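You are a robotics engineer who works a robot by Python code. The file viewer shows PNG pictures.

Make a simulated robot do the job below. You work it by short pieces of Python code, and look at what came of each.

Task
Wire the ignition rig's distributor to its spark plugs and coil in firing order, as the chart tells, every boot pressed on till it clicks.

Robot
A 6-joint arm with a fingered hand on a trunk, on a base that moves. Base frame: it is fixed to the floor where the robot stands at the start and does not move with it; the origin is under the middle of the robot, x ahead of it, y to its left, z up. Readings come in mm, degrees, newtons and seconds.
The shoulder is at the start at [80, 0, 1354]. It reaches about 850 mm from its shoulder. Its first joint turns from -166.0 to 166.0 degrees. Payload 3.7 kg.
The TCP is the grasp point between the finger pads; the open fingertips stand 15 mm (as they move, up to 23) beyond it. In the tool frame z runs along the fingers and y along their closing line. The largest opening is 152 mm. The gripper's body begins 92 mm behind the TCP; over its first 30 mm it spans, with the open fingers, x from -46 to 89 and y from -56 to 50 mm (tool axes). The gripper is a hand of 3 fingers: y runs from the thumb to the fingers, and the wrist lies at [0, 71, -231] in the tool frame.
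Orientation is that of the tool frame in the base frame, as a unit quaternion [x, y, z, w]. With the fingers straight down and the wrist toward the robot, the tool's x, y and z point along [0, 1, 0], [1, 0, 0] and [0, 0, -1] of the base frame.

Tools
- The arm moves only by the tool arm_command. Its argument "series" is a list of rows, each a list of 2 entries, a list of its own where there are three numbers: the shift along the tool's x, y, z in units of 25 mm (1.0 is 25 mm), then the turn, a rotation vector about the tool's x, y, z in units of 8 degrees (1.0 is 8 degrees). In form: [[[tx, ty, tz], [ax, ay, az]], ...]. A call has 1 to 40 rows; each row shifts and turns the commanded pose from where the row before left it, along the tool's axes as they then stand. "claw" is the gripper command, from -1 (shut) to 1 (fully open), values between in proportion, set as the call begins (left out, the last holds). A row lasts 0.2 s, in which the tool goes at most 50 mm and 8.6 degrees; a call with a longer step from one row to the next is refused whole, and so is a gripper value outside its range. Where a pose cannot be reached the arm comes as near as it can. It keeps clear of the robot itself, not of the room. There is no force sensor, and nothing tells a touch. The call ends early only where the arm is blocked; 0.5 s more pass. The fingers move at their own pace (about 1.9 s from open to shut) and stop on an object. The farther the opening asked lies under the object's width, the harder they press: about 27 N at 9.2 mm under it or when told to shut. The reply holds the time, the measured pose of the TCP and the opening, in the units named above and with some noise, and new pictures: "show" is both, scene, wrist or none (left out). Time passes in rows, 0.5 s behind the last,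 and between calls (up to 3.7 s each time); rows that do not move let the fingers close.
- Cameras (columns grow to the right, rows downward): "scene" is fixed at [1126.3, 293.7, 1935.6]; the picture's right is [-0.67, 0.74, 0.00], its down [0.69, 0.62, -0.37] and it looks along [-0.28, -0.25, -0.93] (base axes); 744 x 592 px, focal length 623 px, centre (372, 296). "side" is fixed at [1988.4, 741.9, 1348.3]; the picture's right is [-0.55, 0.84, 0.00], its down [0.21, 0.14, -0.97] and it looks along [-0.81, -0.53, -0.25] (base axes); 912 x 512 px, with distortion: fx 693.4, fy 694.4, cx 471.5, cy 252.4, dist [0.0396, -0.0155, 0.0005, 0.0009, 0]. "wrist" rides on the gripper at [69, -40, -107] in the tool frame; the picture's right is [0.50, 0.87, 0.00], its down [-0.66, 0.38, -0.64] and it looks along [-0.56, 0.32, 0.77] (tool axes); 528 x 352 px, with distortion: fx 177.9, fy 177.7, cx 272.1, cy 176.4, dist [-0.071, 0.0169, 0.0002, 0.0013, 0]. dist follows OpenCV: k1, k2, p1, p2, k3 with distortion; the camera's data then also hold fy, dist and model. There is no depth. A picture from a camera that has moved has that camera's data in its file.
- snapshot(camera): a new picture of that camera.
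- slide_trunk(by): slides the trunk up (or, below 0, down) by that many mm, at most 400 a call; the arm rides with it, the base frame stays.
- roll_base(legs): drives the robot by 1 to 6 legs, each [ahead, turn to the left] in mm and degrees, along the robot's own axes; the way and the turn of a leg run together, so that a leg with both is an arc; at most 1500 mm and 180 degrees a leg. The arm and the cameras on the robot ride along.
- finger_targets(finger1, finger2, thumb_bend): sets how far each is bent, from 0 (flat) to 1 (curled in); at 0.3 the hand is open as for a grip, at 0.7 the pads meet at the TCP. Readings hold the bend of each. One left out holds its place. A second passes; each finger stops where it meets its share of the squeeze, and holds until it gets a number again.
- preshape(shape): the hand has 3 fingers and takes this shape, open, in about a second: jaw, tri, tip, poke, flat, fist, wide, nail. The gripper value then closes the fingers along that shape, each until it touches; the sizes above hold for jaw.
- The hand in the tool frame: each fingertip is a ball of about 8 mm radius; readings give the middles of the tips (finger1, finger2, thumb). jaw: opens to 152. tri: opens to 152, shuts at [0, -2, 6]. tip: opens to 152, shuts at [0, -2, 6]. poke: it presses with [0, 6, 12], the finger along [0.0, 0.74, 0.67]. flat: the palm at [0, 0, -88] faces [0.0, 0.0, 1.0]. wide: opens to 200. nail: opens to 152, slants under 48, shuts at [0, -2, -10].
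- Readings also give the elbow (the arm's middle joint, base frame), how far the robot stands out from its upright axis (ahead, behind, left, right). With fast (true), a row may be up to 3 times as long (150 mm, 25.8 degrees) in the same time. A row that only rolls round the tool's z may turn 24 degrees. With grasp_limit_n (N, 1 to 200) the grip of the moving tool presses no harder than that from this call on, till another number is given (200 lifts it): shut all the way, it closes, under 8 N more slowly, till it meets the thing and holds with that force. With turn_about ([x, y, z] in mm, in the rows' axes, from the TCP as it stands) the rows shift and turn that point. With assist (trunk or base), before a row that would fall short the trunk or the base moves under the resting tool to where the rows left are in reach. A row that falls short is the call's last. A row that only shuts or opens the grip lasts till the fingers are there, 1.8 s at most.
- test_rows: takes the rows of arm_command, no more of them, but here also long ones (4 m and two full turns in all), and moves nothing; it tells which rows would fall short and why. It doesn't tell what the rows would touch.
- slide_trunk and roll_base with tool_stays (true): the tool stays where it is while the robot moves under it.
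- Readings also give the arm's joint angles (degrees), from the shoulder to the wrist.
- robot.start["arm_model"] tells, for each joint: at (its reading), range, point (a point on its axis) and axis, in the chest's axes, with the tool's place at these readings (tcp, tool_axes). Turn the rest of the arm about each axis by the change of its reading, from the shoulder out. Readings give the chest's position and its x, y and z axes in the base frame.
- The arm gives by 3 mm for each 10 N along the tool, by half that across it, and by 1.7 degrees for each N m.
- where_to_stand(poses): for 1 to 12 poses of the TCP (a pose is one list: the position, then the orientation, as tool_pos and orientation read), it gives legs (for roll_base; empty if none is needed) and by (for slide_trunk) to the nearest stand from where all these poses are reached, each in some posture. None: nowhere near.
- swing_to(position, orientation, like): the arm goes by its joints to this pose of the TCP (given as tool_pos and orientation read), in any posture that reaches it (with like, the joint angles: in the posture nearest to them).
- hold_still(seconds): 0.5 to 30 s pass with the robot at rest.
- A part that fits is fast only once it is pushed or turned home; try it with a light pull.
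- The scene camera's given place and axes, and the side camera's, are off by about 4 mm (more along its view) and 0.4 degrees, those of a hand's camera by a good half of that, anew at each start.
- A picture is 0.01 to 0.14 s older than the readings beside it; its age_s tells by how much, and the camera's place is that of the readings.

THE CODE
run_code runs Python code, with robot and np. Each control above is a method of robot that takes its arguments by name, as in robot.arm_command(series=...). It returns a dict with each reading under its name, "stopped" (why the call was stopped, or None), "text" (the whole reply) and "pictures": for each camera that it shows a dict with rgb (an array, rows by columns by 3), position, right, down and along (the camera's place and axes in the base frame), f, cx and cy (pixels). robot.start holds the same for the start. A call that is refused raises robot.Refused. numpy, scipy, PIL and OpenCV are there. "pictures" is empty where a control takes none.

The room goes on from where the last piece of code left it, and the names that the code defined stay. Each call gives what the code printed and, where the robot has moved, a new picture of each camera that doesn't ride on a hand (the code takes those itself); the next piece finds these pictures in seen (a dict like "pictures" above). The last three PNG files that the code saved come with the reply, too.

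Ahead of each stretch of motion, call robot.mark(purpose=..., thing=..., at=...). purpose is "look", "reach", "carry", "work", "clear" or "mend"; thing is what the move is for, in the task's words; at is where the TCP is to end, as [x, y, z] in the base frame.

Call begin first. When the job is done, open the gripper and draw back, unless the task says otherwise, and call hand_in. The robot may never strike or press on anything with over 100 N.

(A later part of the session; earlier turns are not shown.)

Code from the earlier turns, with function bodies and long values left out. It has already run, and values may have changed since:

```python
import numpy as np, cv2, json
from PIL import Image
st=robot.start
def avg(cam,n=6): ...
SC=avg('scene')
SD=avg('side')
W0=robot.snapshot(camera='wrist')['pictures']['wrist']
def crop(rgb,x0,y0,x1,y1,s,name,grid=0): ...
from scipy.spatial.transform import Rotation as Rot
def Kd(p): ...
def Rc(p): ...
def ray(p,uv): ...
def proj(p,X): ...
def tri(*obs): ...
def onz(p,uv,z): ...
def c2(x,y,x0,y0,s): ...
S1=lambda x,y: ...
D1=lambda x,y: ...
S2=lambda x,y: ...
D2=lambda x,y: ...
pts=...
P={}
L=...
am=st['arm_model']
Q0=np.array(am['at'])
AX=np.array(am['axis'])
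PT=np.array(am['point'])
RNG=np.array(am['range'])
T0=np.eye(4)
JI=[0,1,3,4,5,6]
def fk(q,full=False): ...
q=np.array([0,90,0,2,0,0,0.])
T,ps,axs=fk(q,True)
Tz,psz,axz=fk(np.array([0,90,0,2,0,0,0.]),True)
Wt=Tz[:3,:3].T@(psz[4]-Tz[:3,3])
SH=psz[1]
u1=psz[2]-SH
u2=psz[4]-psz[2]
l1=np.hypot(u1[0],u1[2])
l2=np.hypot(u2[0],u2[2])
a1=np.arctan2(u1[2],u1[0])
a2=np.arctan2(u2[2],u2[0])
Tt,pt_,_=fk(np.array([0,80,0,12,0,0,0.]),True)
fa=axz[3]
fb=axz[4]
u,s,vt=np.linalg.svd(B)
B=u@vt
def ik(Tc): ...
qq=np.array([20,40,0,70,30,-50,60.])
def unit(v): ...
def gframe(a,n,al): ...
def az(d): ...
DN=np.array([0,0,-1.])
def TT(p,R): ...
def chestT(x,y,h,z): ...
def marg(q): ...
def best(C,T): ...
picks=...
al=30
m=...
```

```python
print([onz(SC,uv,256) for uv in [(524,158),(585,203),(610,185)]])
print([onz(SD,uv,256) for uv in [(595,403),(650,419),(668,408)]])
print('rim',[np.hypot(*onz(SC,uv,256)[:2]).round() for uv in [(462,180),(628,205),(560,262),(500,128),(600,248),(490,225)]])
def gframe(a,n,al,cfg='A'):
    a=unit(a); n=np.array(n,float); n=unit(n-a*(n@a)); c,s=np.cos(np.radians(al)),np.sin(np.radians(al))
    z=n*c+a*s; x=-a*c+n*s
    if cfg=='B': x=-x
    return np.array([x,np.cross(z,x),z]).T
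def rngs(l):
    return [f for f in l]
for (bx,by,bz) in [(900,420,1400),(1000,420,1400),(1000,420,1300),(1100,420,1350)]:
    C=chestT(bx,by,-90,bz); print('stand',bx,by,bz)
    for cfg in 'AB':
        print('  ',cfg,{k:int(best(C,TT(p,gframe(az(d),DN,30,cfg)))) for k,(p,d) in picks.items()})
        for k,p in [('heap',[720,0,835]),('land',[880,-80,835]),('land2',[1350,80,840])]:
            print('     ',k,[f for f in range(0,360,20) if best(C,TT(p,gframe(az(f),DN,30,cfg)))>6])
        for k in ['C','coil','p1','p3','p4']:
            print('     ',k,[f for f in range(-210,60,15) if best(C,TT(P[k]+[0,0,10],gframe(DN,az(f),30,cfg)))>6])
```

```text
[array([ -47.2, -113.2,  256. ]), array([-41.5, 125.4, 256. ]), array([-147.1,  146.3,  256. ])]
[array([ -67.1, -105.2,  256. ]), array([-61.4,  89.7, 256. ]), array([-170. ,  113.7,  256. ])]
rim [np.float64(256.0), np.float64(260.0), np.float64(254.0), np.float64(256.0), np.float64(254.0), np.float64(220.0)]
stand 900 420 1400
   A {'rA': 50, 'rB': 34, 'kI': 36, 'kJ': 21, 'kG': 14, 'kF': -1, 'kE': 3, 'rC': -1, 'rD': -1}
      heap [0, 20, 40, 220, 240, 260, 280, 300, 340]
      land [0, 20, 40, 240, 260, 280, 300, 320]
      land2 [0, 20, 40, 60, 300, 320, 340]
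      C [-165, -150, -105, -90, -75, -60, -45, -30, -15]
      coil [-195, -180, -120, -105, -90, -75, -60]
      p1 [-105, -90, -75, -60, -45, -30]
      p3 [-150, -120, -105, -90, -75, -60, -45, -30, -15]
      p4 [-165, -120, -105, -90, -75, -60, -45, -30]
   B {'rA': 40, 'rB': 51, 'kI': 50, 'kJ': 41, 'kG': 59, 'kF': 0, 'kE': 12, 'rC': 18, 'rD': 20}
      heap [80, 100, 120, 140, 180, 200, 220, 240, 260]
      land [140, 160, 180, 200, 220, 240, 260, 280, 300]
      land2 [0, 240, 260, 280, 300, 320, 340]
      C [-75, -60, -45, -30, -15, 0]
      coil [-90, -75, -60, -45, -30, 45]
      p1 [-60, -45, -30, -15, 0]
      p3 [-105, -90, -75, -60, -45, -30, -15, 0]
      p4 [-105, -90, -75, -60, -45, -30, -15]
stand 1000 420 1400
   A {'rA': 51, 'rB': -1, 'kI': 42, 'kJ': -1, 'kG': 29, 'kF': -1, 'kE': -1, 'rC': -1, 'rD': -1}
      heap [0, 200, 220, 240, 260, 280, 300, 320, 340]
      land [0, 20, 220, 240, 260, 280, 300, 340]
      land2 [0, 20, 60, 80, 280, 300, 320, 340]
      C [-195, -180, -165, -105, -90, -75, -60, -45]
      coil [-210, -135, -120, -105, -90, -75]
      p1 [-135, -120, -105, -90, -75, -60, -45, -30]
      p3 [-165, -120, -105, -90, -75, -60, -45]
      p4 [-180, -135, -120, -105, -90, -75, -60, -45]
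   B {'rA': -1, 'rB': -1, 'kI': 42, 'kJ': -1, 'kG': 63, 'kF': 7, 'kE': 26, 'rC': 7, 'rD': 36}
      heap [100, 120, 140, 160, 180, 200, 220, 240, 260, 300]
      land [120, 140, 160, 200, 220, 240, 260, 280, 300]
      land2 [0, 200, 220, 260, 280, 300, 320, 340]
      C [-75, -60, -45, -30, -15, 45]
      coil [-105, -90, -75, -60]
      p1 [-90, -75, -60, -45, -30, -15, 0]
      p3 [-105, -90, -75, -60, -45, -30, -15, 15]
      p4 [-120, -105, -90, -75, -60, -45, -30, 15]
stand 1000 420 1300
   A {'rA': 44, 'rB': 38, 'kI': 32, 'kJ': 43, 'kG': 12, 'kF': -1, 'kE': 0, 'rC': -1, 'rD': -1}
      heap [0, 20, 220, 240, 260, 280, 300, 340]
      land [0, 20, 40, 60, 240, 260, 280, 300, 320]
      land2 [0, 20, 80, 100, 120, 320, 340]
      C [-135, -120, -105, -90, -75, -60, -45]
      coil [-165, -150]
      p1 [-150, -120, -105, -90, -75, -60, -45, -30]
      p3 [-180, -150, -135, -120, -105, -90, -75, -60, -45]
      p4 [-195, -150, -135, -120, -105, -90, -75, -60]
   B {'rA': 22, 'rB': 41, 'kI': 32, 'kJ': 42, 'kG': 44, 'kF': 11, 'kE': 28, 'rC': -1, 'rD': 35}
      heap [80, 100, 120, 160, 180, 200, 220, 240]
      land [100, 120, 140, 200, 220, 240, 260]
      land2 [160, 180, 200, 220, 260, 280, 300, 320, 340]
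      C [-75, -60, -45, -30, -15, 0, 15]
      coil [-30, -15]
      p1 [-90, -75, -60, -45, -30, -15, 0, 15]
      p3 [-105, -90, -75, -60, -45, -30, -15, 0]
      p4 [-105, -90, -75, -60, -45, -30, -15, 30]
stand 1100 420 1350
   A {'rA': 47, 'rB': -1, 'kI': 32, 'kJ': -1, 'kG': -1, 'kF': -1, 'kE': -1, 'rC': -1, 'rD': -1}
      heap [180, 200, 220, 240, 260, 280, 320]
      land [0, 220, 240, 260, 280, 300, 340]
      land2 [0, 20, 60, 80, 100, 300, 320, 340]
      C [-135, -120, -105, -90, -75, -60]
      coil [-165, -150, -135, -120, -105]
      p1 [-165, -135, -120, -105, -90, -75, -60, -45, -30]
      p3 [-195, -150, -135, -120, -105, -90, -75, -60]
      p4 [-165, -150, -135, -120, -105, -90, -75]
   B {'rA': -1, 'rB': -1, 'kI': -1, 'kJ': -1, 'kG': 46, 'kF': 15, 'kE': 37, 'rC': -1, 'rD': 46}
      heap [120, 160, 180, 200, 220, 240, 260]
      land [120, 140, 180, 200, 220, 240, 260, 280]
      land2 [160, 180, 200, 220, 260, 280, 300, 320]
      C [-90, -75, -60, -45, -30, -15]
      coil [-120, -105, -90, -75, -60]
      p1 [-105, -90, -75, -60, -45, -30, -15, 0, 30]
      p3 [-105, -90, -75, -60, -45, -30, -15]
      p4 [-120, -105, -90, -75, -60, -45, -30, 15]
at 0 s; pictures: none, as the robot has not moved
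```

```python
from scipy.spatial.transform import Slerp
from scipy.ndimage import gaussian_filter1d
LAST=dict(st); LOG=[]
def meas(r=None):
    r=r or LAST; return TT(r['tool_pos'],Rot.from_quat(r['orientation']).as_matrix())
def chest(r=None):
    r=r or LAST; R=np.array(r['chest axes']).T; u,s,vt=np.linalg.svd(R); return TT(r['chest position'],u@vt)
CMD=meas(st)
def ang(Ra,Rb): return np.degrees(Rot.from_matrix(Ra.T@Rb).magnitude())
def dense(keys,v,w):
    out=[keys[0]]
    for A,B_ in zip(keys[:-1],keys[1:]):
        c=max(np.linalg.norm(B_[:3,3]-A[:3,3])/v,ang(A[:3,:3],B_[:3,:3])/w); n=max(1,int(np.ceil(c*20)))
        sl=Slerp([0,1],Rot.from_matrix([A[:3,:3],B_[:3,:3]]))
        for t in np.arange(1,n+1)/n: out.append(TT(A[:3,3]*(1-t)+B_[:3,3]*t,sl(t).as_matrix()))
    return out
def path(keys,v=35,w=7,smooth=0.6,ease=1.5):
    D=dense(keys,v,w); p=np.array([T[:3,3] for T in D]); q=Rot.from_matrix([T[:3,:3] for T in D]).as_quat()
    for i in range(1,len(q)):
        if q[i]@q[i-1]<0: q[i]*=-1
    if smooth and len(keys)>2:
        m=int(smooth*20*4)+1; X=np.hstack([p,q]); X=np.vstack([X[:1]]*m+[X]+[X[-1:]]*m); X=gaussian_filter1d(X,smooth*20,axis=0,mode='nearest'); p,q=X[:,:3],X[:,3:]
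    R=Rot.from_quat(q); ds=np.maximum(np.linalg.norm(np.diff(p,axis=0),axis=1)/v,np.degrees((R[:-1].inv()*R[1:]).magnitude())/w)+1e-9
    s=np.r_[0,np.cumsum(ds)]; S=s[-1]; n=max(1,int(np.ceil(S+min(ease,S))))
    t=np.linspace(0,1,400); e=min(0.5,max(1e-3,ease/n)); vel=np.minimum(1,np.minimum(t,1-t)/e); cs=np.cumsum(vel); cs=(cs-cs[0])/(cs[-1]-cs[0])
    si=np.clip(np.interp(np.arange(1,n+1)/n,t,cs)*S,0,S); sl=Slerp(s,R)
    out=[TT([np.interp(x,s,p[:,j]) for j in range(3)],sl(x).as_matrix()) for x in si]; out[-1]=keys[-1].copy(); return out
def jkeys(qa,qb,C,n=12): return [C@fk(qa+(qb-qa)*t) for t in np.linspace(0,1,n+1)]
def track(poses,C=None,q=None,verbose=True):
    C=chest() if C is None else C; q=np.array(LAST['joint angles']) if q is None else q; Ci=np.linalg.inv(C); qs=[]; ms=0; ok=True
    for i,T in enumerate(poses):
        s=ik(Ci@T)
        if not s: ok=False; verbose and print('  no ik at',i,T[:3,3]); continue
        n=min(s,key=lambda x:np.abs(x-q).max()); ms=max(ms,np.abs(n-q).max()); q=n; qs.append(n)
    qs=np.array(qs)
    if verbose: print('rows',len(poses),'maxstep',round(ms,1),'minmarg',round(min(marg(x) for x in qs),1),'end',q)
    return ok,ms,qs
def rows(poses,T):
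    out=[]
    for N in poses:
        d=np.linalg.inv(T)@N; out.append([(d[:3,3]/25).tolist(),(np.degrees(Rot.from_matrix(d[:3,:3]).as_rotvec())/8).tolist()]); T=N
    return out
def note(r):
    global LAST; LAST=r; M=meas(r); d=M[:3,3]-CMD[:3,3]
    print('t',r['time_s'],'pos',r['tool_pos'],'dev',d,'ang',np.degrees(Rot.from_matrix(M[:3,:3]@CMD[:3,:3].T).as_rotvec()),'q',r['joint angles'],'stopped',r['stopped'])
def run(poses,**kw):
    global CMD
    for i in range(0,len(poses),40):
        ch=poses[i:i+40]; r=robot.arm_command(series=rows(ch,CMD),**kw); CMD=ch[-1].copy(); note(r)
        if r['stopped']: print(r['text']); break
    return r
r=robot.snapshot(camera='wrist'); print(r.keys())
Cs=chestT(930,423,-90,1400)
Rk=gframe(az(238),DN,30,'A'); Tk=TT([695,-150,848],Rk)
for back in (0,150,300):
    T=Tk.copy(); T[:3,3]-=Rk[:,2]*back; print(back,T[:3,3],ik(np.linalg.inv(Cs)@T))
for f in (-60,-90): print(ik(np.linalg.inv(Cs)@TT(P['T3']+[0,0,10],gframe(DN,az(f),30))))
```

```text
dict_keys(['stopped', 'text', 'taken', 'pictures'])
0 [ 695. -150.  848.] [array([ 14.7,  28.2,   0. ,  54.4, -48.9, -75. , -51.5])]
150 [734.7 -86.4 977.9] [array([  11.3,   16.4,    0. ,  102.3,  -48.8, -101.7,  -76.2])]
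300 [ 774.5  -22.8 1107.8] []
[array([-24.9,  -9.5,   0. , 107.1,  56.7, -56.8,  46.6])]
[array([-50.6,  -8.4,   0. , 106.1, -11.9, -30.8, 123.1])]
at 0 s; pictures: none, as the robot has not moved
```

```python
for bz in (1354,1400,1450):
    Cs=chestT(930,423,-90,bz); Ci=np.linalg.inv(Cs); print(bz)
    for nm,T in [('pick',Tk),('hover',TT([705,-135,1100],Rk)),('hoverflat',TT([705,-135,1100],gframe(az(238),DN,45))),('T3',TT(P['T3']+[0,0,10],gframe(DN,az(-75),30))),('T1',TT(P['T1']+[0,0,10],gframe(DN,az(-60),30))),('coil',TT(P['coil']+[0,0,10],gframe(DN,az(-75),30))),
       ('top',TT([800,-60,1450],gframe(DN,az(-90),10))),('top2',TT([800,-60,1450],gframe(az(238),DN,75)))]:
        print('  ',nm,ik(Ci@T))
```

```text
1354
   pick [array([ 14.7,  26.5,   0. ,  67.5, -47.2, -82.6, -60.1])]
   hover []
   hoverflat [array([  11.7,   29.7,    0. ,  113.3,  -55. , -105.1,  -86.8])]
   T3 [array([ -38. ,  -10.6,    0. ,  118.1, -152. ,   45. ,  -98.6]), array([-38. , -10.6,   0. , 118.1,  28. , -45. ,  81.4])]
   T1 [array([ -34.9,  -19.4,    0. ,  125. , -133.9,   54.2, -118.3]), array([-34.9, -19.4,   0. , 125. ,  46.1, -54.2,  61.7])]
   coil [array([ 23.1, -25.7,   0. , 134.8,  66.2, -90.4,  40.9])]
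   top [array([ 48.7,  63.2,   0. , 136.1,  91.8, -97.5, 116. ])]
   top2 [array([ -10.9,   67.5,    0. ,  136.1,  -89. , -102.9, -123.8])]
1400
   pick [array([ 14.7,  28.2,   0. ,  54.4, -48.9, -75. , -51.5])]
   hover [array([  13.9,   34.4,    0. ,  101. ,  -51.4, -110.9,  -90.9])]
   hoverflat [array([  11.7,   24.6,    0. ,  109.9,  -53.5, -100.2,  -79.8])]
   T3 [array([ -38. ,  -11.2,    0. ,  108.6, -145.9,   36.3, -106.6]), array([-38. , -11.2,   0. , 108.6,  34.1, -36.3,  73.4])]
   T1 [array([ -34.9,  -19.8,    0. ,  115.3, -127.6,   47.5, -128.2]), array([-34.9, -19.8,   0. , 115.3,  52.4, -47.5,  51.8])]
   coil [array([ 23.1, -26.6,   0. , 125.3,  66.5, -86.2,  31.3])]
   top [array([ 48.7,  54. ,   0. , 140.1,  91.1, -97.6, 110.8])]
   top2 [array([ -10.9,   58.4,    0. ,  140.8,  -88. , -102.8, -119.3])]
1450
   pick [array([ 14.7,  35.5,   0. ,  28.9, -54.3, -63.6, -36.2])]
   hover [array([  13.9,   29.7,    0. ,   97. ,  -49.2, -105.4,  -83.9])]
   hoverflat [array([ 11.7,  20.2,   0. , 104.8, -52.5, -94.4, -72.1])]
   T3 [array([ -38. ,  -10.4,    0. ,   97. , -134.9,   27.9, -119.6]), array([-38. , -10.4,   0. ,  97. ,  45.1, -27.9,  60.4])]
   T1 [array([ -34.9,  -18.7,    0. ,  103.6, -118.6,   41.7, -140.9]), array([-34.9, -18.7,   0. , 103.6,  61.4, -41.7,  39.1])]
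   coil [array([ 23.1, -26. ,   0. , 114. ,  67.5, -82. ,  21.5])]
   top [array([ 48.7,  43.4,   0. , 142.8,  90. , -97.7, 102.7])]
   top2 [array([ -10.9,   47.7,    0. ,  144.2,  -86.4, -102.5, -111.9])]
at 0 s; pictures: none, as the robot has not moved
```

```python
def elb(q): return fk(q,True)[1][2]
def ex(q): return 80+np.cos(np.radians(q[0]))*l1*np.cos(np.radians(q[1]-90)+a1)
def best(C,T):
    s=[q for q in ik(np.linalg.inv(C)@T) if ex(q)>25]; return max([marg(q) for q in s],default=-1)
for (bx,by) in [(900,480),(900,540),(950,500),(950,560),(1000,540)]:
  for bz in (1300,1380):
    C=chestT(bx,by,-90,bz); print('stand',bx,by,bz)
    for cfg in 'AB':
        print('  ',cfg,[k for k,(p,d) in picks.items() if best(C,TT(p,gframe(az(d),DN,30,cfg)))>4],'land',[f for f in range(0,360,30) if best(C,TT([880,-80,835],gframe(az(f),DN,30,cfg)))>6])
        print('     ',{k:[-f for f in range(-135,0,15) if best(C,TT(P[k]+[0,0,10],gframe(DN,az(f),30,cfg)))>6] for k in ['T1','T3','coil','p1','p4']})
```

```text
stand 900 480 1300
   A ['rA', 'rB', 'kI', 'kJ'] land [30, 270, 300, 330]
      {'T1': [120, 105, 90, 75, 60, 45, 30], 'T3': [120, 105, 90, 75, 60, 45, 30], 'coil': [135, 120, 75, 60], 'p1': [105, 90, 75, 60, 45, 30], 'p4': [135, 120, 105, 90, 75, 60, 45]}
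   B ['rA', 'rB', 'kI', 'kJ', 'kG', 'kE', 'rC', 'rD'] land [150, 210, 240, 270]
      {'T1': [75, 60, 45, 30, 15], 'T3': [75, 60, 45, 30, 15], 'coil': [90, 75, 30, 15], 'p1': [75, 60, 45, 30, 15], 'p4': [105, 90, 75, 60, 45, 30, 15]}
stand 900 480 1380
   A ['rA', 'kI', 'kG'] land [0, 210, 240, 270, 300, 330]
      {'T1': [105, 90, 75, 60, 45, 30, 15], 'T3': [105, 90, 75, 60, 45, 30, 15], 'coil': [135, 120, 60], 'p1': [105, 90, 75, 60, 45], 'p4': [135, 120, 105, 90, 75, 60, 45, 30]}
   B ['rA', 'rB', 'kI', 'kG', 'kE', 'rC', 'rD'] land [150, 180, 210, 240, 270, 300]
      {'T1': [75, 60, 45, 30, 15], 'T3': [90, 75, 60, 45, 30, 15], 'coil': [90, 30, 15], 'p1': [60, 45, 30, 15], 'p4': [120, 105, 90, 75, 60, 45, 30, 15]}
stand 900 540 1300
   A ['rA', 'kG'] land [240, 270, 300, 330]
      {'T1': [120, 105, 90, 75, 60, 45, 30], 'T3': [120, 105, 90, 75, 60, 45, 30], 'coil': [135, 120, 105, 90, 75, 60], 'p1': [90, 75, 60], 'p4': [135, 120, 105, 90, 75, 60, 45]}
   B ['rA', 'rB', 'kI', 'kG', 'kE', 'rC', 'rD'] land [210, 240, 270, 300]
      {'T1': [75, 60, 45, 30, 15], 'T3': [90, 75, 60, 45, 30, 15], 'coil': [90, 75, 60, 45, 30, 15], 'p1': [60, 45, 30, 15], 'p4': [105, 90, 75, 60, 45, 30, 15]}
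stand 900 540 1380
   A [] land [0, 240, 270, 300, 330]
      {'T1': [105, 90, 75, 60, 45, 30, 15], 'T3': [120, 105, 90, 75, 60, 45, 30, 15], 'coil': [135, 120, 105, 90, 75, 60], 'p1': [], 'p4': [135, 120, 105, 90, 75, 60, 45]}
   B ['kG', 'kF', 'kE', 'rC', 'rD'] land [180, 210, 240, 270, 300]
      {'T1': [90, 75, 60, 45, 30, 15], 'T3': [105, 90, 75, 60, 45, 30, 15], 'coil': [105, 90, 75, 60, 45, 30, 15], 'p1': [], 'p4': [105, 90, 75, 60, 45, 30, 15]}
stand 950 500 1300
   A ['rA', 'kI', 'kG'] land [0, 30, 240, 270, 300, 330]
      {'T1': [120, 105, 90, 75, 60, 45, 30], 'T3': [135, 120, 105, 90, 75, 60, 45, 30], 'coil': [135, 120, 90, 75], 'p1': [120, 105, 90, 75, 60, 45, 30], 'p4': [135, 120, 105, 90, 75, 60, 45]}
   B ['rA', 'rB', 'kI', 'kG', 'kE', 'rC', 'rD'] land [150, 210, 240, 270]
      {'T1': [75, 60, 45, 30, 15], 'T3': [90, 75, 60, 45, 30, 15], 'coil': [105, 90, 75, 45, 30, 15], 'p1': [75, 60, 45, 30, 15], 'p4': [105, 90, 75, 60, 45, 30, 15]}
stand 950 500 1380
   A [] land [0, 240, 270, 300]
      {'T1': [105, 90, 75, 60, 45, 30], 'T3': [120, 105, 90, 75, 60, 45, 30], 'coil': [135, 75, 60], 'p1': [105, 90, 75, 60, 45], 'p4': [135, 120, 105, 90, 75, 60, 45]}
   B ['kI', 'kG', 'kE', 'rC', 'rD'] land [210, 240, 270, 300]
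      {'T1': [90, 75, 60, 45, 30, 15], 'T3': [90, 75, 60, 45, 30, 15], 'coil': [105, 90, 30], 'p1': [75, 60, 45, 30, 15], 'p4': [120, 105, 90, 75, 60, 45, 30, 15]}
stand 950 560 1300
   A [] land [0, 240, 270, 300, 330]
      {'T1': [135, 120, 105, 90, 75, 60, 45, 30], 'T3': [135, 120, 105, 90, 75, 60, 45, 30], 'coil': [135, 120, 105, 90, 75, 60], 'p1': [105, 90, 75, 60], 'p4': [135, 120, 105, 90, 75, 60, 45]}
   B ['kG', 'kE', 'rC', 'rD'] land [210, 240, 270, 300]
      {'T1': [90, 75, 60, 45, 30, 15], 'T3': [90, 75, 60, 45, 30, 15], 'coil': [105, 90, 75, 60, 45, 30, 15], 'p1': [60, 45, 30, 15], 'p4': [120, 105, 90, 75, 60, 45, 30, 15]}
stand 950 560 1380
   A [] land [240, 270, 300, 330]
      {'T1': [120, 105, 90, 75, 60, 45, 30], 'T3': [120, 105, 90, 75, 60, 45, 30, 15], 'coil': [135, 120, 105, 90, 75, 60], 'p1': [90, 75], 'p4': [135, 120, 105, 90, 75, 60]}
   B ['kG', 'kF', 'kE', 'rC', 'rD'] land [180, 210, 240, 270]
      {'T1': [90, 75, 60, 45, 30, 15], 'T3': [105, 90, 75, 60, 45, 30, 15], 'coil': [105, 90, 75, 60, 45, 30], 'p1': [45, 30], 'p4': [105, 90, 75, 60, 45, 30, 15]}
stand 1000 540 1300
   A [] land [0, 210, 240, 270, 300]
      {'T1': [135, 120, 105, 90, 75, 60, 45], 'T3': [135, 120, 105, 90, 75, 60, 45], 'coil': [135, 120, 105, 90, 75], 'p1': [120, 105, 90, 75, 60, 45], 'p4': [135, 120, 105, 90, 75, 60, 45]}
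   B ['kG', 'kE', 'rC', 'rD'] land [150, 210, 240, 270, 300]
      {'T1': [90, 75, 60, 45, 30, 15], 'T3': [90, 75, 60, 45, 30, 15], 'coil': [105, 90, 75, 60, 45, 30, 15], 'p1': [75, 60, 45, 30, 15], 'p4': [120, 105, 90, 75, 60, 45, 30, 15]}
stand 1000 540 1380
   A [] land [240, 270, 300, 330]
      {'T1': [120, 105, 90, 75, 60, 45, 30], 'T3': [120, 105, 90, 75, 60, 45, 30], 'coil': [135, 120, 105, 90, 75], 'p1': [105, 90, 75, 60], 'p4': [135, 120, 105, 90, 75, 60, 45]}
   B ['kG', 'kF', 'kE', 'rC', 'rD'] land [180, 210, 240, 270]
      {'T1': [90, 75, 60, 45, 30, 15], 'T3': [105, 90, 75, 60, 45, 30, 15], 'coil': [120, 105, 90, 75, 60, 45, 30], 'p1': [75, 60, 45, 30, 15], 'p4': [120, 105, 90, 75, 60, 45, 30, 15]}
at 0 s; pictures: none, as the robot has not moved
```

```python
Cs=chestT(910,490,-90,1354); Ci=np.linalg.inv(Cs)
print('pick',ik(Ci@Tk))
Th=TT([712,-105,1085],gframe(az(238),DN,36)); print(ik(Ci@Th))
qh=ik(Ci@Th)[0]; C0=chest()
keys=jkeys(np.array(st['joint angles']),qh,C0); keys[0]=CMD
ps=path(keys,v=45,w=8); track(ps)
for T in ps: print(T[:3,3],T[:3,2]*100)
print(robot.test_rows(series=rows(ps,CMD))['text'])
```

```text
pick [array([ 10.6,  42.4,   0. ,  38. , -49.4, -76.6, -47. ])]
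[array([   8.6,   37.8,    0. ,   98.7,  -54.9, -109.9,  -85.6])]
rows 18 maxstep 26.5 minmarg 0.9 end [   8.6   37.8    0.    98.7  -54.9 -109.9  -85.6]
[ 492.7  356.4 1002.9] [  3.5   1.7 -99.9]
[529.4 341.4 999.9] [ 12.4   6.2 -99. ]
[567.5 321.5 998.6] [ 21.3  10.2 -97.2]
[603.  297.1 999.6] [ 29.4  13.3 -94.6]
[ 634.7  268.2 1002.6] [ 36.7  15.4 -91.7]
[ 661.9  235.2 1007.2] [ 43.1  16.4 -88.7]
[ 683.7  198.6 1013.1] [ 48.4  16.3 -86. ]
[ 699.7  159.2 1019.7] [ 52.7  15.1 -83.6]
[ 709.5  117.9 1026.9] [ 56.1  12.8 -81.8]
[ 713.3   75.7 1034.2] [ 58.4   9.6 -80.6]
[ 711.4   33.4 1041.6] [ 59.9   5.5 -79.9]
[ 703.9   -8.4 1049. ] [ 60.5   0.6 -79.6]
[ 691.4  -48.9 1056.3] [ 60.2  -4.9 -79.7]
[ 674.2  -87.7 1063.4] [ 59.1 -10.8 -79.9]
[ 652.8 -124.3 1070.5] [ 57.1 -17.1 -80.3]
[ 627.5 -158.5 1077.4] [ 54.3 -23.4 -80.7]
[ 602.  -187.5 1083.7] [ 51.  -29.2 -80.9]
[ 592.9 -197.5 1085.8] [ 49.8 -31.2 -80.9]
would fall short: row 6, 7, 8, 9, 10, 11, 12, 13, 14, 15, 16, 17, 18 (row 6: joint 3 at its end (1 is at the shoulder); short by 42.0 mm and 7.0 degrees; another posture of the arm reaches the last pose; with assist the robot looks for a place from which the rows are in reach)
fingertips at the last pose, as now bent (base frame): [[569.0, -132.0, 1038.0], [669.0, -194.0, 1124.0], [553.0, -270.0, 1081.0]]
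at 0 s; pictures: scene, side
```

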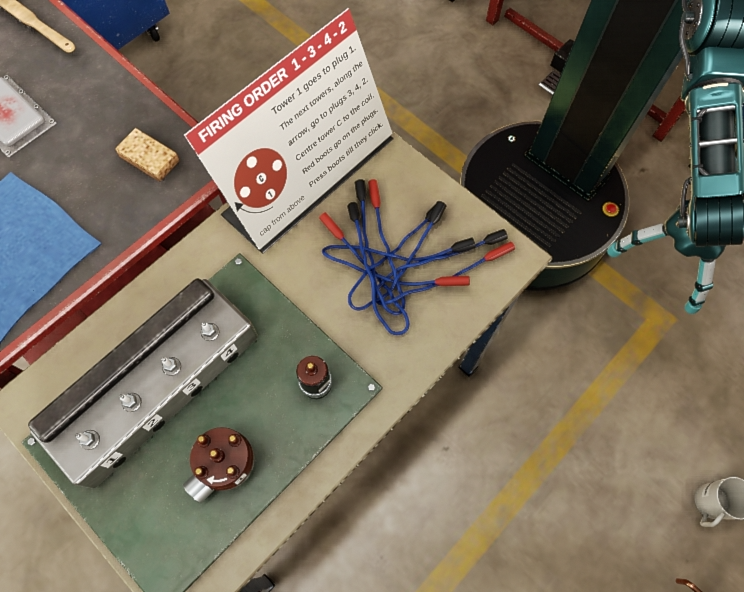

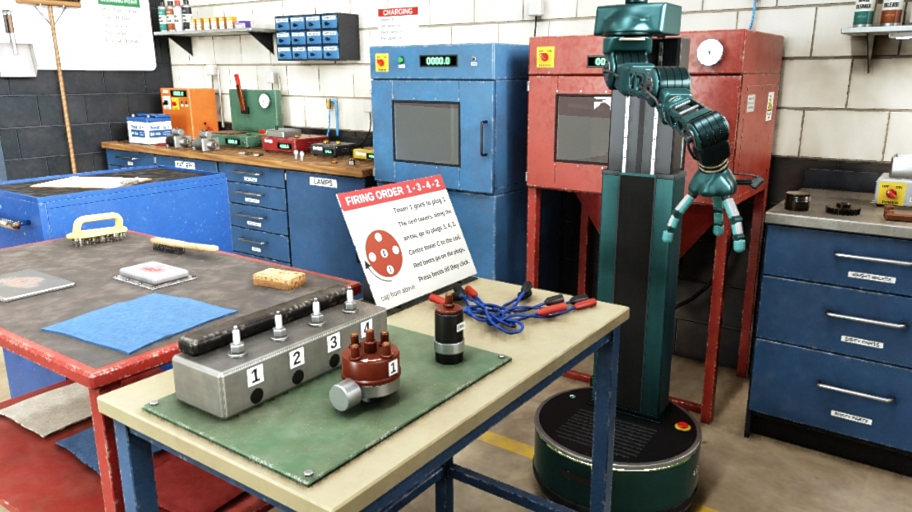

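```python
Ttr=C0@Ci@Th
robot.mark(purpose='reach',thing='black boot of the first lead',at=Th[:3,3].tolist())
r=robot.finger_targets(finger1=0.68,finger2=0.68,thumb_bend=0.48); note(r); print(r['bend'],r['fingertips'],r['gripper_width'])
r=robot.swing_to(position=Ttr[:3,3].tolist(),orientation=Rot.from_matrix(Ttr[:3,:3]).as_quat().tolist(),like=qh.tolist()); CMD=Ttr.copy(); note(r); print(r['text'])
W1=avg('wrist',3); crop(W1['rgb'],0,0,528,352,2,'c.png')
```

```text
t 1.3 pos [478.7, 361.6, 1004.3] dev [0. 0. 0.] ang [0. 0. 0.] q [-37.7, 77.6, 0.0, 2.3, 25.0, -111.5, 40.3] stopped None
[0.61, 0.61, 0.48] [[20.0, 11.0, 8.6], [-20.4, 10.6, 9.3], [0.1, -53.2, 6.8]] 52.4
t 4.7 pos [592.0, -197.9, 1084.4] dev [-0.9 -0.4 -1.4] ang [ 0.1 -0.1 -0.2] q [8.6, 37.3, 0.0, 99.5, -54.9, -110.1, -85.8] stopped None
time_s: 4.7
tool_pos: [592.0, -197.9, 1084.4]
orientation: [0.264, 0.914, -0.085, 0.298]
gripper_width: 41.8
shape: fingers
bend: [0.68, 0.68, 0.48]
fingertips: [[10.6, 5.4, 6.1], [-11.6, 5.6, 5.8], [-0.2, -50.4, 6.2]]
joint angles: [8.6, 37.3, 0.0, 99.5, -54.9, -110.1, -85.8]
elbow: [312.7, -36.0, 1104.9]
trunk travel left (down, up): [-715.0, 125.0]
robot x, y, heading: [-0.5, -4.6, 0.1]
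stands out: [626.0, 268.0, 304.0, 304.0]
chest position: [-2.1, 0.3, 1355.1]
chest axes: [[1.0, 0.0, 0.0], [0.0, 1.0, 0.0], [0.0, 0.0, 1.0]]
at 5 s; pictures: scene, side, c.png
```

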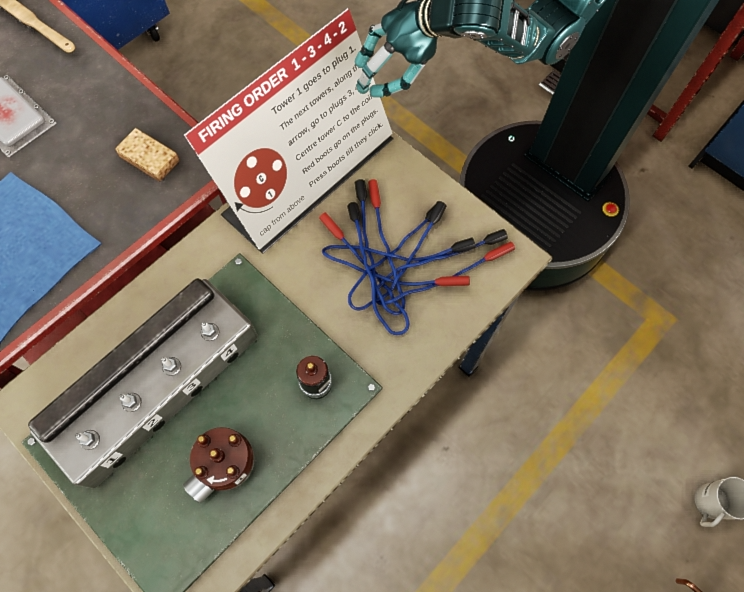

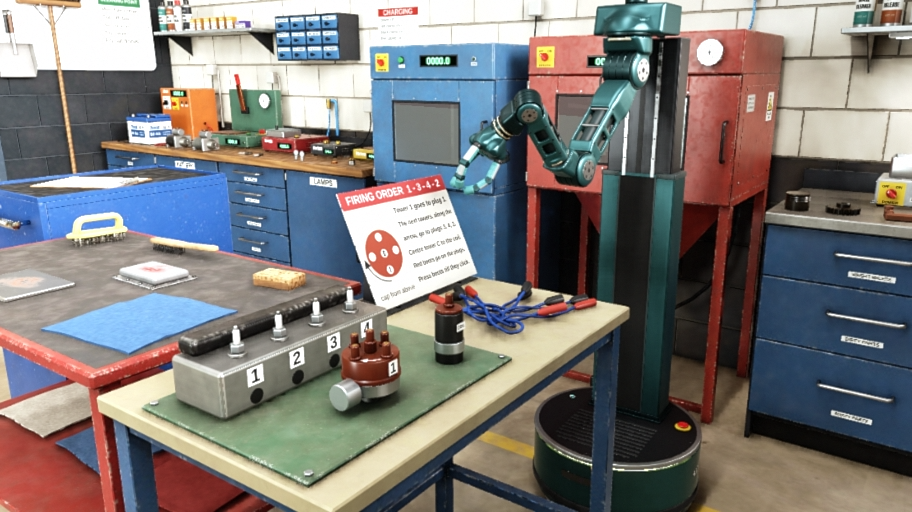

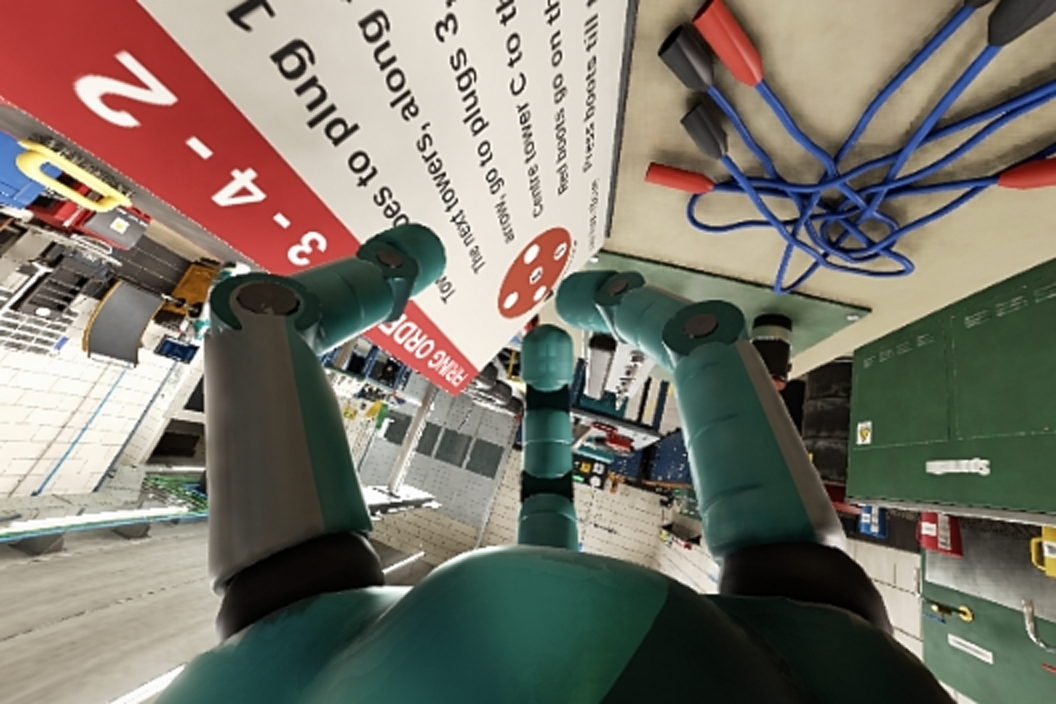

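```python
def sim(legs,x=0,y=0,h=0):
    for d,t in legs:
        n=50
        for i in range(n):
            hh=np.radians(h+t/n/2); x+=d/n*np.cos(hh); y+=d/n*np.sin(hh); h+=t/n
        print(round(x),round(y),round(h))
legs=[[120,70],[252,0],[470,-70],[305,0],[102,-90]]; sim(legs,-2,0,0)
robot.mark(purpose='reach',thing='black boot of the first lead',at=Th[:3,3].tolist())
r=robot.roll_base(legs=legs); LAST=r; CMD=meas(r); print(r['text'])
W2=avg('wrist',3); crop(W2['rgb'],0,0,528,352,2,'c.png')
```

```text
90 65 70
176 301 70
538 555 0
843 555 0
908 490 -90
time_s: 18.2
tool_pos: [718.1, -94.9, 1084.9]
orientation: [0.828, 0.466, -0.271, 0.152]
gripper_width: 41.8
shape: fingers
bend: [0.68, 0.68, 0.48]
fingertips: [[10.6, 5.4, 6.1], [-11.6, 5.6, 5.8], [-0.2, -50.4, 6.2]]
joint angles: [8.6, 37.4, 0.0, 99.4, -55.0, -110.1, -85.8]
elbow: [877.4, 188.6, 1104.6]
trunk travel left (down, up): [-715.0, 125.0]
robot x, y, heading: [905.2, 498.1, -89.0]
stands out: [627.0, 268.0, 304.0, 304.0]
chest position: [906.0, 500.5, 1354.9]
chest axes: [[0.0159, -0.9999, -0.0002], [0.9999, 0.0159, -0.0002], [0.0002, -0.0002, 1.0]]
cut short: leg 3
at 18 s; pictures: scene, side, c.png
```

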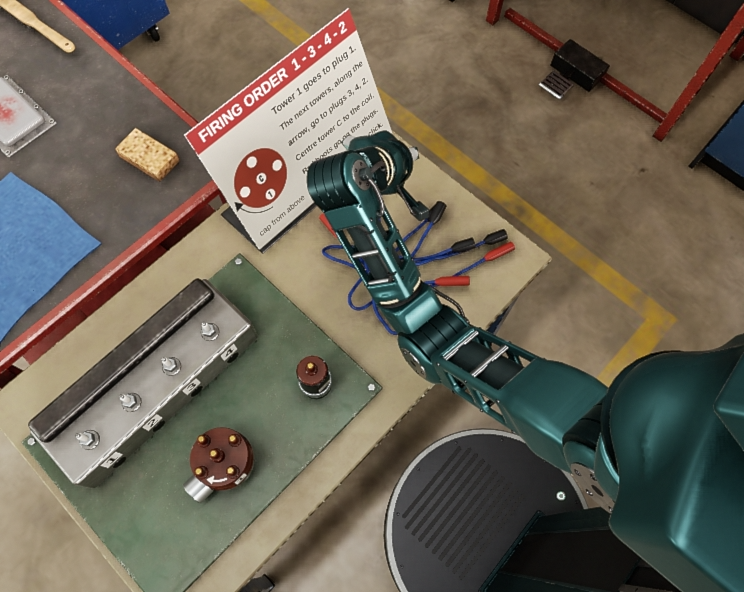

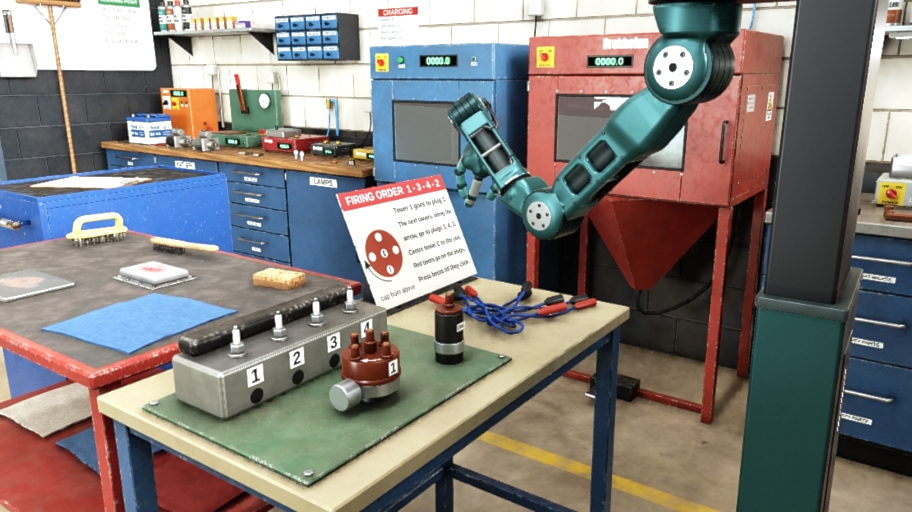

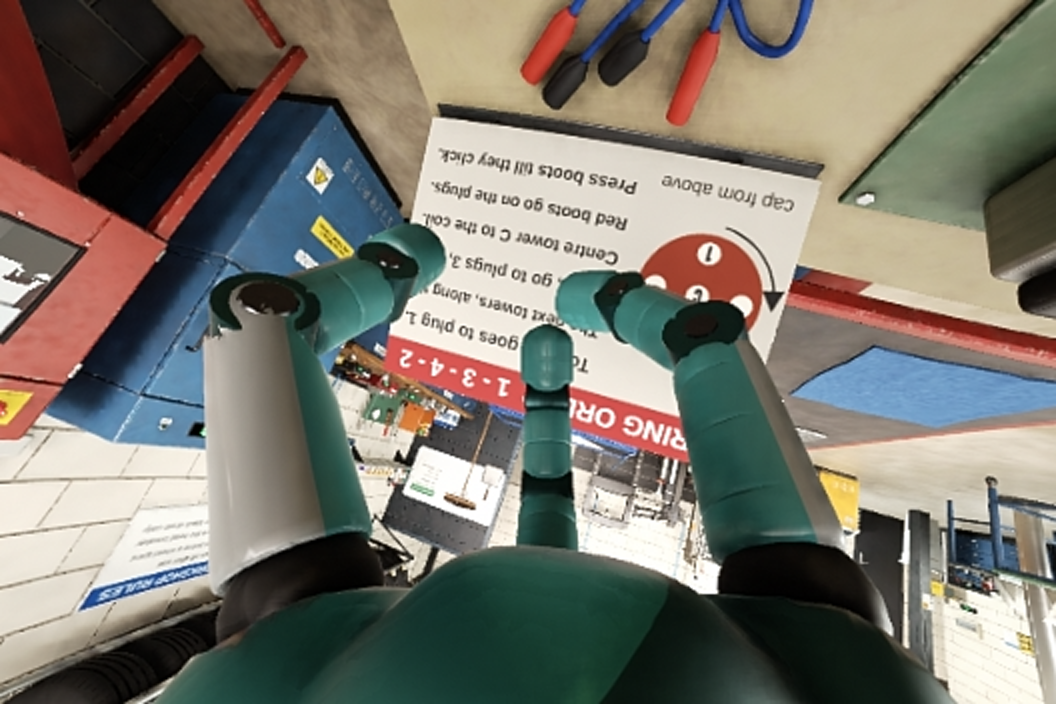

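```python
print(r['stopped'])
S_=avg('scene',3)
for nm,(x0,y0,x1,y1) in {'rig':(40,280,350,520),'boots':(455,225,560,280)}.items():
    a=cv2.cvtColor(SC['rgb'][y0:y1,x0:x1],cv2.COLOR_RGB2GRAY).astype(np.float32); b=cv2.cvtColor(S_['rgb'][y0:y1,x0:x1],cv2.COLOR_RGB2GRAY).astype(np.float32)
    print(nm,cv2.phaseCorrelate(a,b))
def camT(p): return TT(p['position'],Rc(p).T)
np.set_printoptions(precision=2)
print(np.linalg.inv(meas())@camT(W2)); print(np.linalg.inv(meas(st))@camT(W0)); np.set_printoptions(precision=1)
crop(W1['rgb'],300,0,528,165,6,'a.png',10); crop(W2['rgb'],200,0,460,125,5,'b.png',10); crop(W0['rgb'],200,155,390,280,7,'c.png',10)
```

```text
None
rig ((-0.01414400299441354, -0.01744384697020962), 0.9811287712554136)
boots ((-0.10977181600988928, 0.14811653807807446), 0.7301814841635433)
[[   0.5    -0.67   -0.56   69.06]
 [   0.87    0.38    0.32  -38.93]
 [  -0.     -0.64    0.77 -107.31]
 [   0.      0.      0.      1.  ]]
[[   0.5    -0.66   -0.56   70.89]
 [   0.86    0.39    0.32  -38.6 ]
 [   0.     -0.64    0.77 -106.3 ]
 [   0.      0.      0.      1.  ]]
at 18 s; pictures: a.png, b.png, c.png
```

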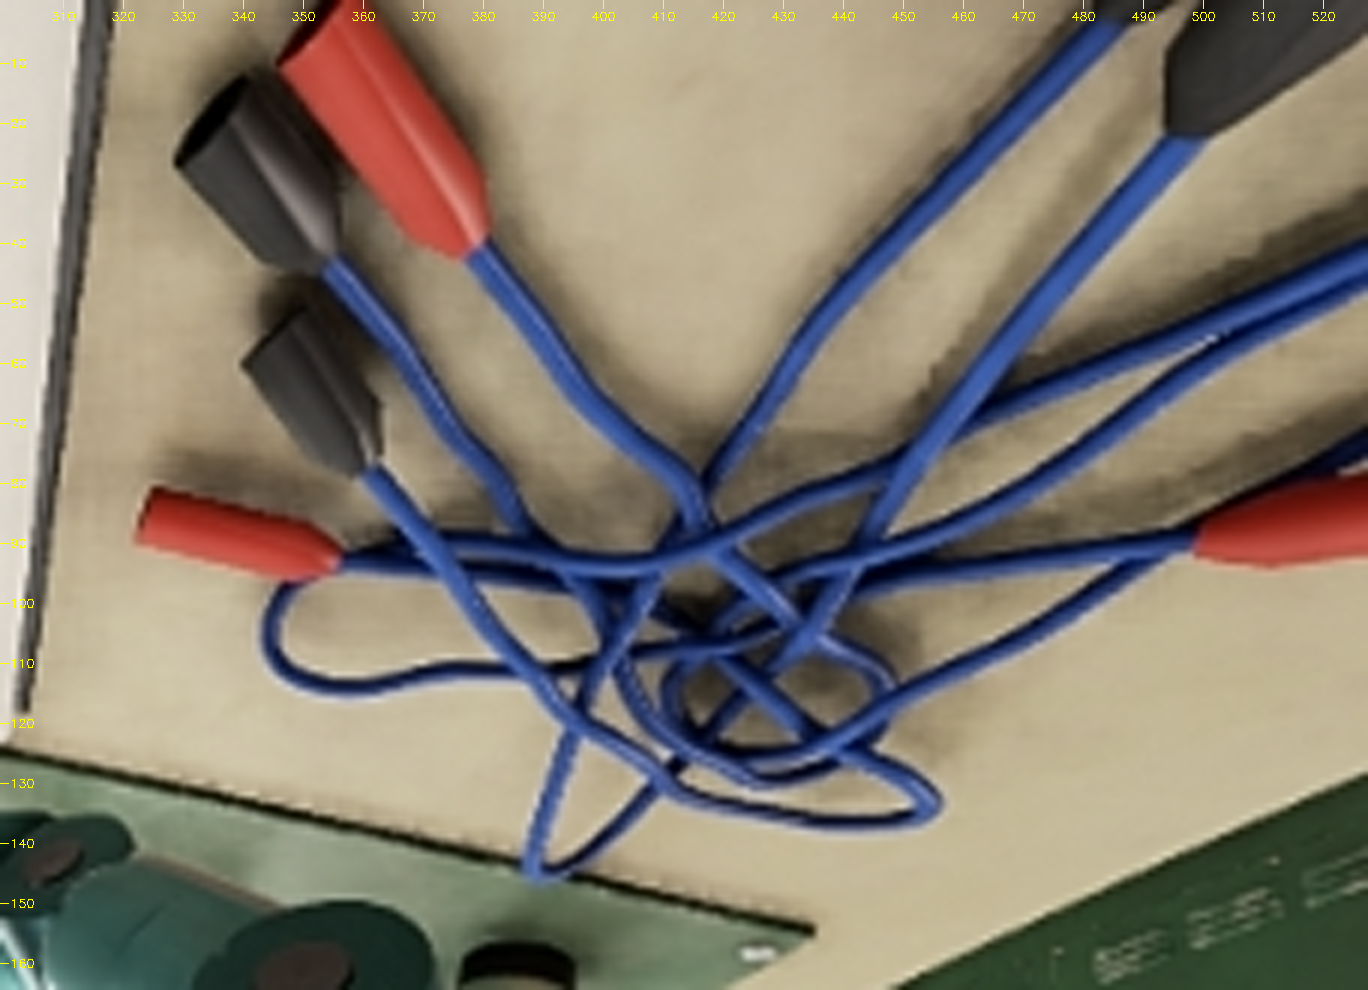

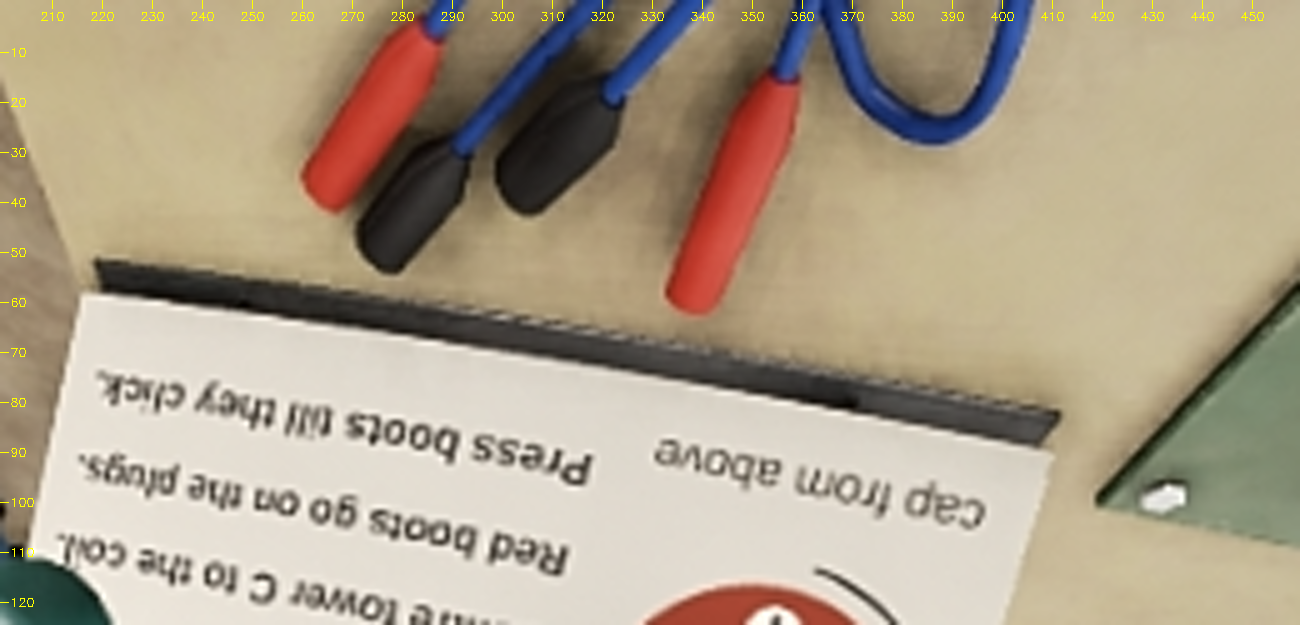

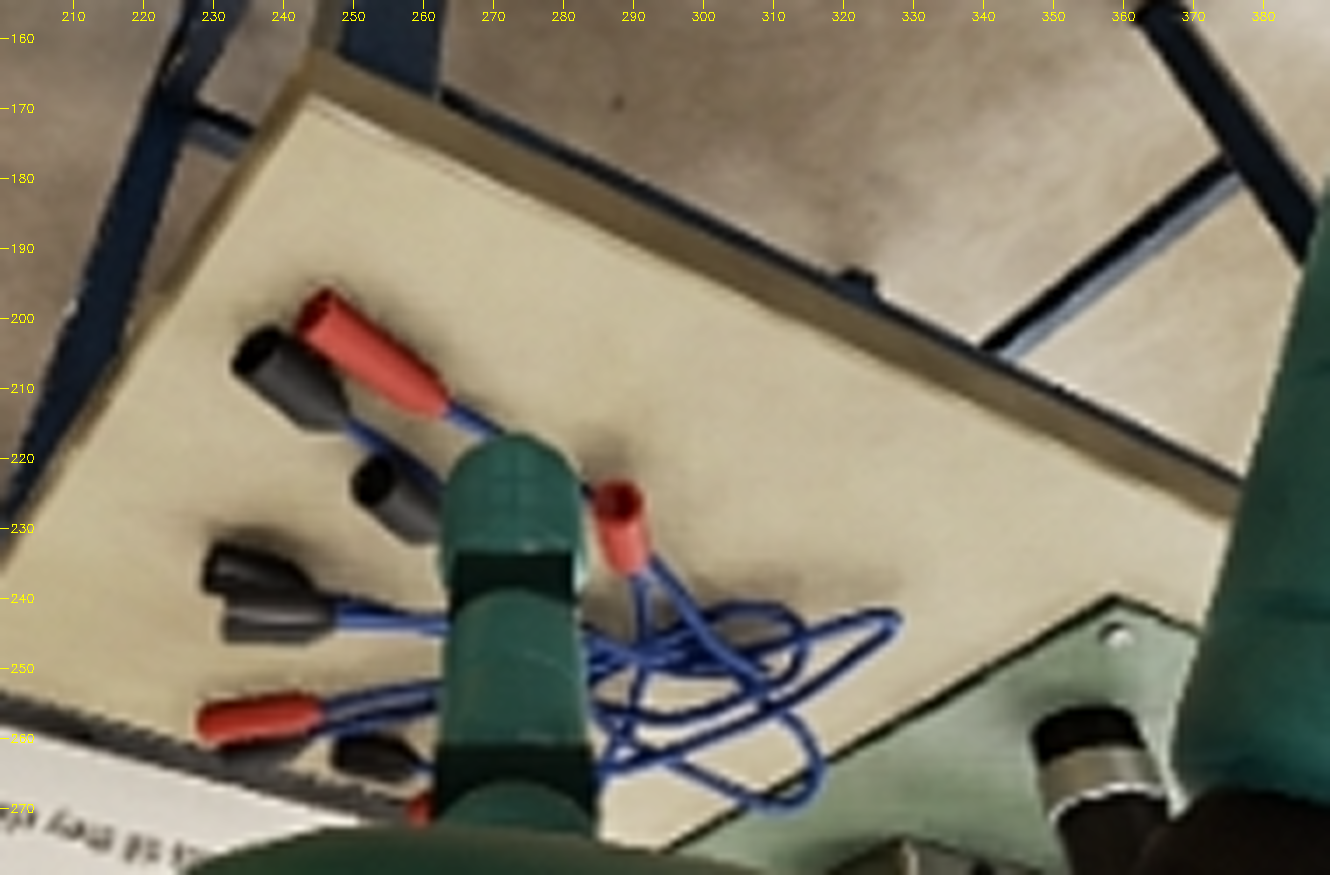

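```python
np.set_printoptions(precision=2)
for i in range(5):
    r_=robot.snapshot(camera='wrist'); p=r_['pictures']['wrist']; print(p['position'],p['along']*100,p['right']*100)
print(r_['text'],r_['taken'])
np.set_printoptions(precision=1)
def montage(items,name,h=12,s=12,cols=6):
    tiles=[]
    for lab,p,uv in items:
        im=cv2.getRectSubPix(p['rgb'],(2*h+1,2*h+1),(float(uv[0]),float(uv[1]))); im=cv2.resize(im,None,fx=s,fy=s,interpolation=cv2.INTER_CUBIC); c=im.shape[0]//2
        for d in (-1,1):
            cv2.line(im,(c+d*6,c),(c+d*20,c),(0,255,0),1); cv2.line(im,(c,c+d*6),(c,c+d*20),(0,255,0),1)
        cv2.putText(im,lab,(3,14),0,.5,(255,255,0),1); tiles.append(im)
    while len(tiles)%cols: tiles.append(np.zeros_like(tiles[0]))
    Image.fromarray(np.vstack([np.hstack(tiles[i:i+cols]) for i in range(0,len(tiles),cols)])).save(name)
V={'SC':SC,'SD':SD,'W0':W0,'W1':W1,'W2':W2}
A1=lambda x,y:c2(x,y,300,0,6); A2=lambda x,y:c2(x,y,200,0,5); A0=lambda x,y:c2(x,y,200,155,7)
OBS={k:{'SC':pts[k][0],'SD':pts[k][1]} for k in ['p1','p2','p3','p4','T1','T2','T3','T4','C','coil','tablecorner','bolt','chart_tl','chart_tr','chart_br']}
OBS['tablecorner']['W0']=A0(312,93); OBS['bolt'].update(W0=A0(1117,634),W1=A1(758,953))
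OBS['chart_br']['W2']=A2(81,292); OBS['chart_bl']={'SC':(260.5,250),'SD':(376,308),'W2':A2(1054,455)}
OBS['bolt2']={'SC':(238,261),'W2':A2(1165,496),'W1':(297,128)}
OBS['boardc']={'SC':(382,387.5),'SD':(512,357),'W0':A0(1115,600),'W1':A1(815,936)}
OBS['chart_tl']['W1']=(233,197)
OBS['bolt1']={'SC':(30.5,441),'SD':(154,403)}
montage([(k+' '+c,V[c],uv) for k in ['tablecorner','bolt','chart_tl','chart_tr','chart_br','chart_bl','bolt2','boardc','bolt1'] for c,uv in OBS[k].items()],'a.png',h=8,s=12,cols=7)
montage([(k+' '+c,V[c],uv) for k in ['p1','p2','p3','p4','T1','T2','T3','T4','C','coil'] for c,uv in OBS[k].items()],'b.png',h=8,s=12,cols=7)
```

```text
[ 746.7   27.1 1130.7] [-19.19 -93.74 -29.05] [ 95.04 -10.37 -29.32]
[ 746.7   27.1 1130.7] [-19.19 -93.74 -29.05] [ 95.04 -10.37 -29.32]
[ 746.7   27.1 1130.7] [-19.19 -93.74 -29.05] [ 95.04 -10.37 -29.32]
[ 746.7   27.1 1130.7] [-19.19 -93.74 -29.05] [ 95.04 -10.37 -29.32]
[ 746.7   27.1 1130.7] [-19.19 -93.74 -29.05] [ 95.04 -10.37 -29.32]
taken
at 18 s; pictures: a.png, b.png
```

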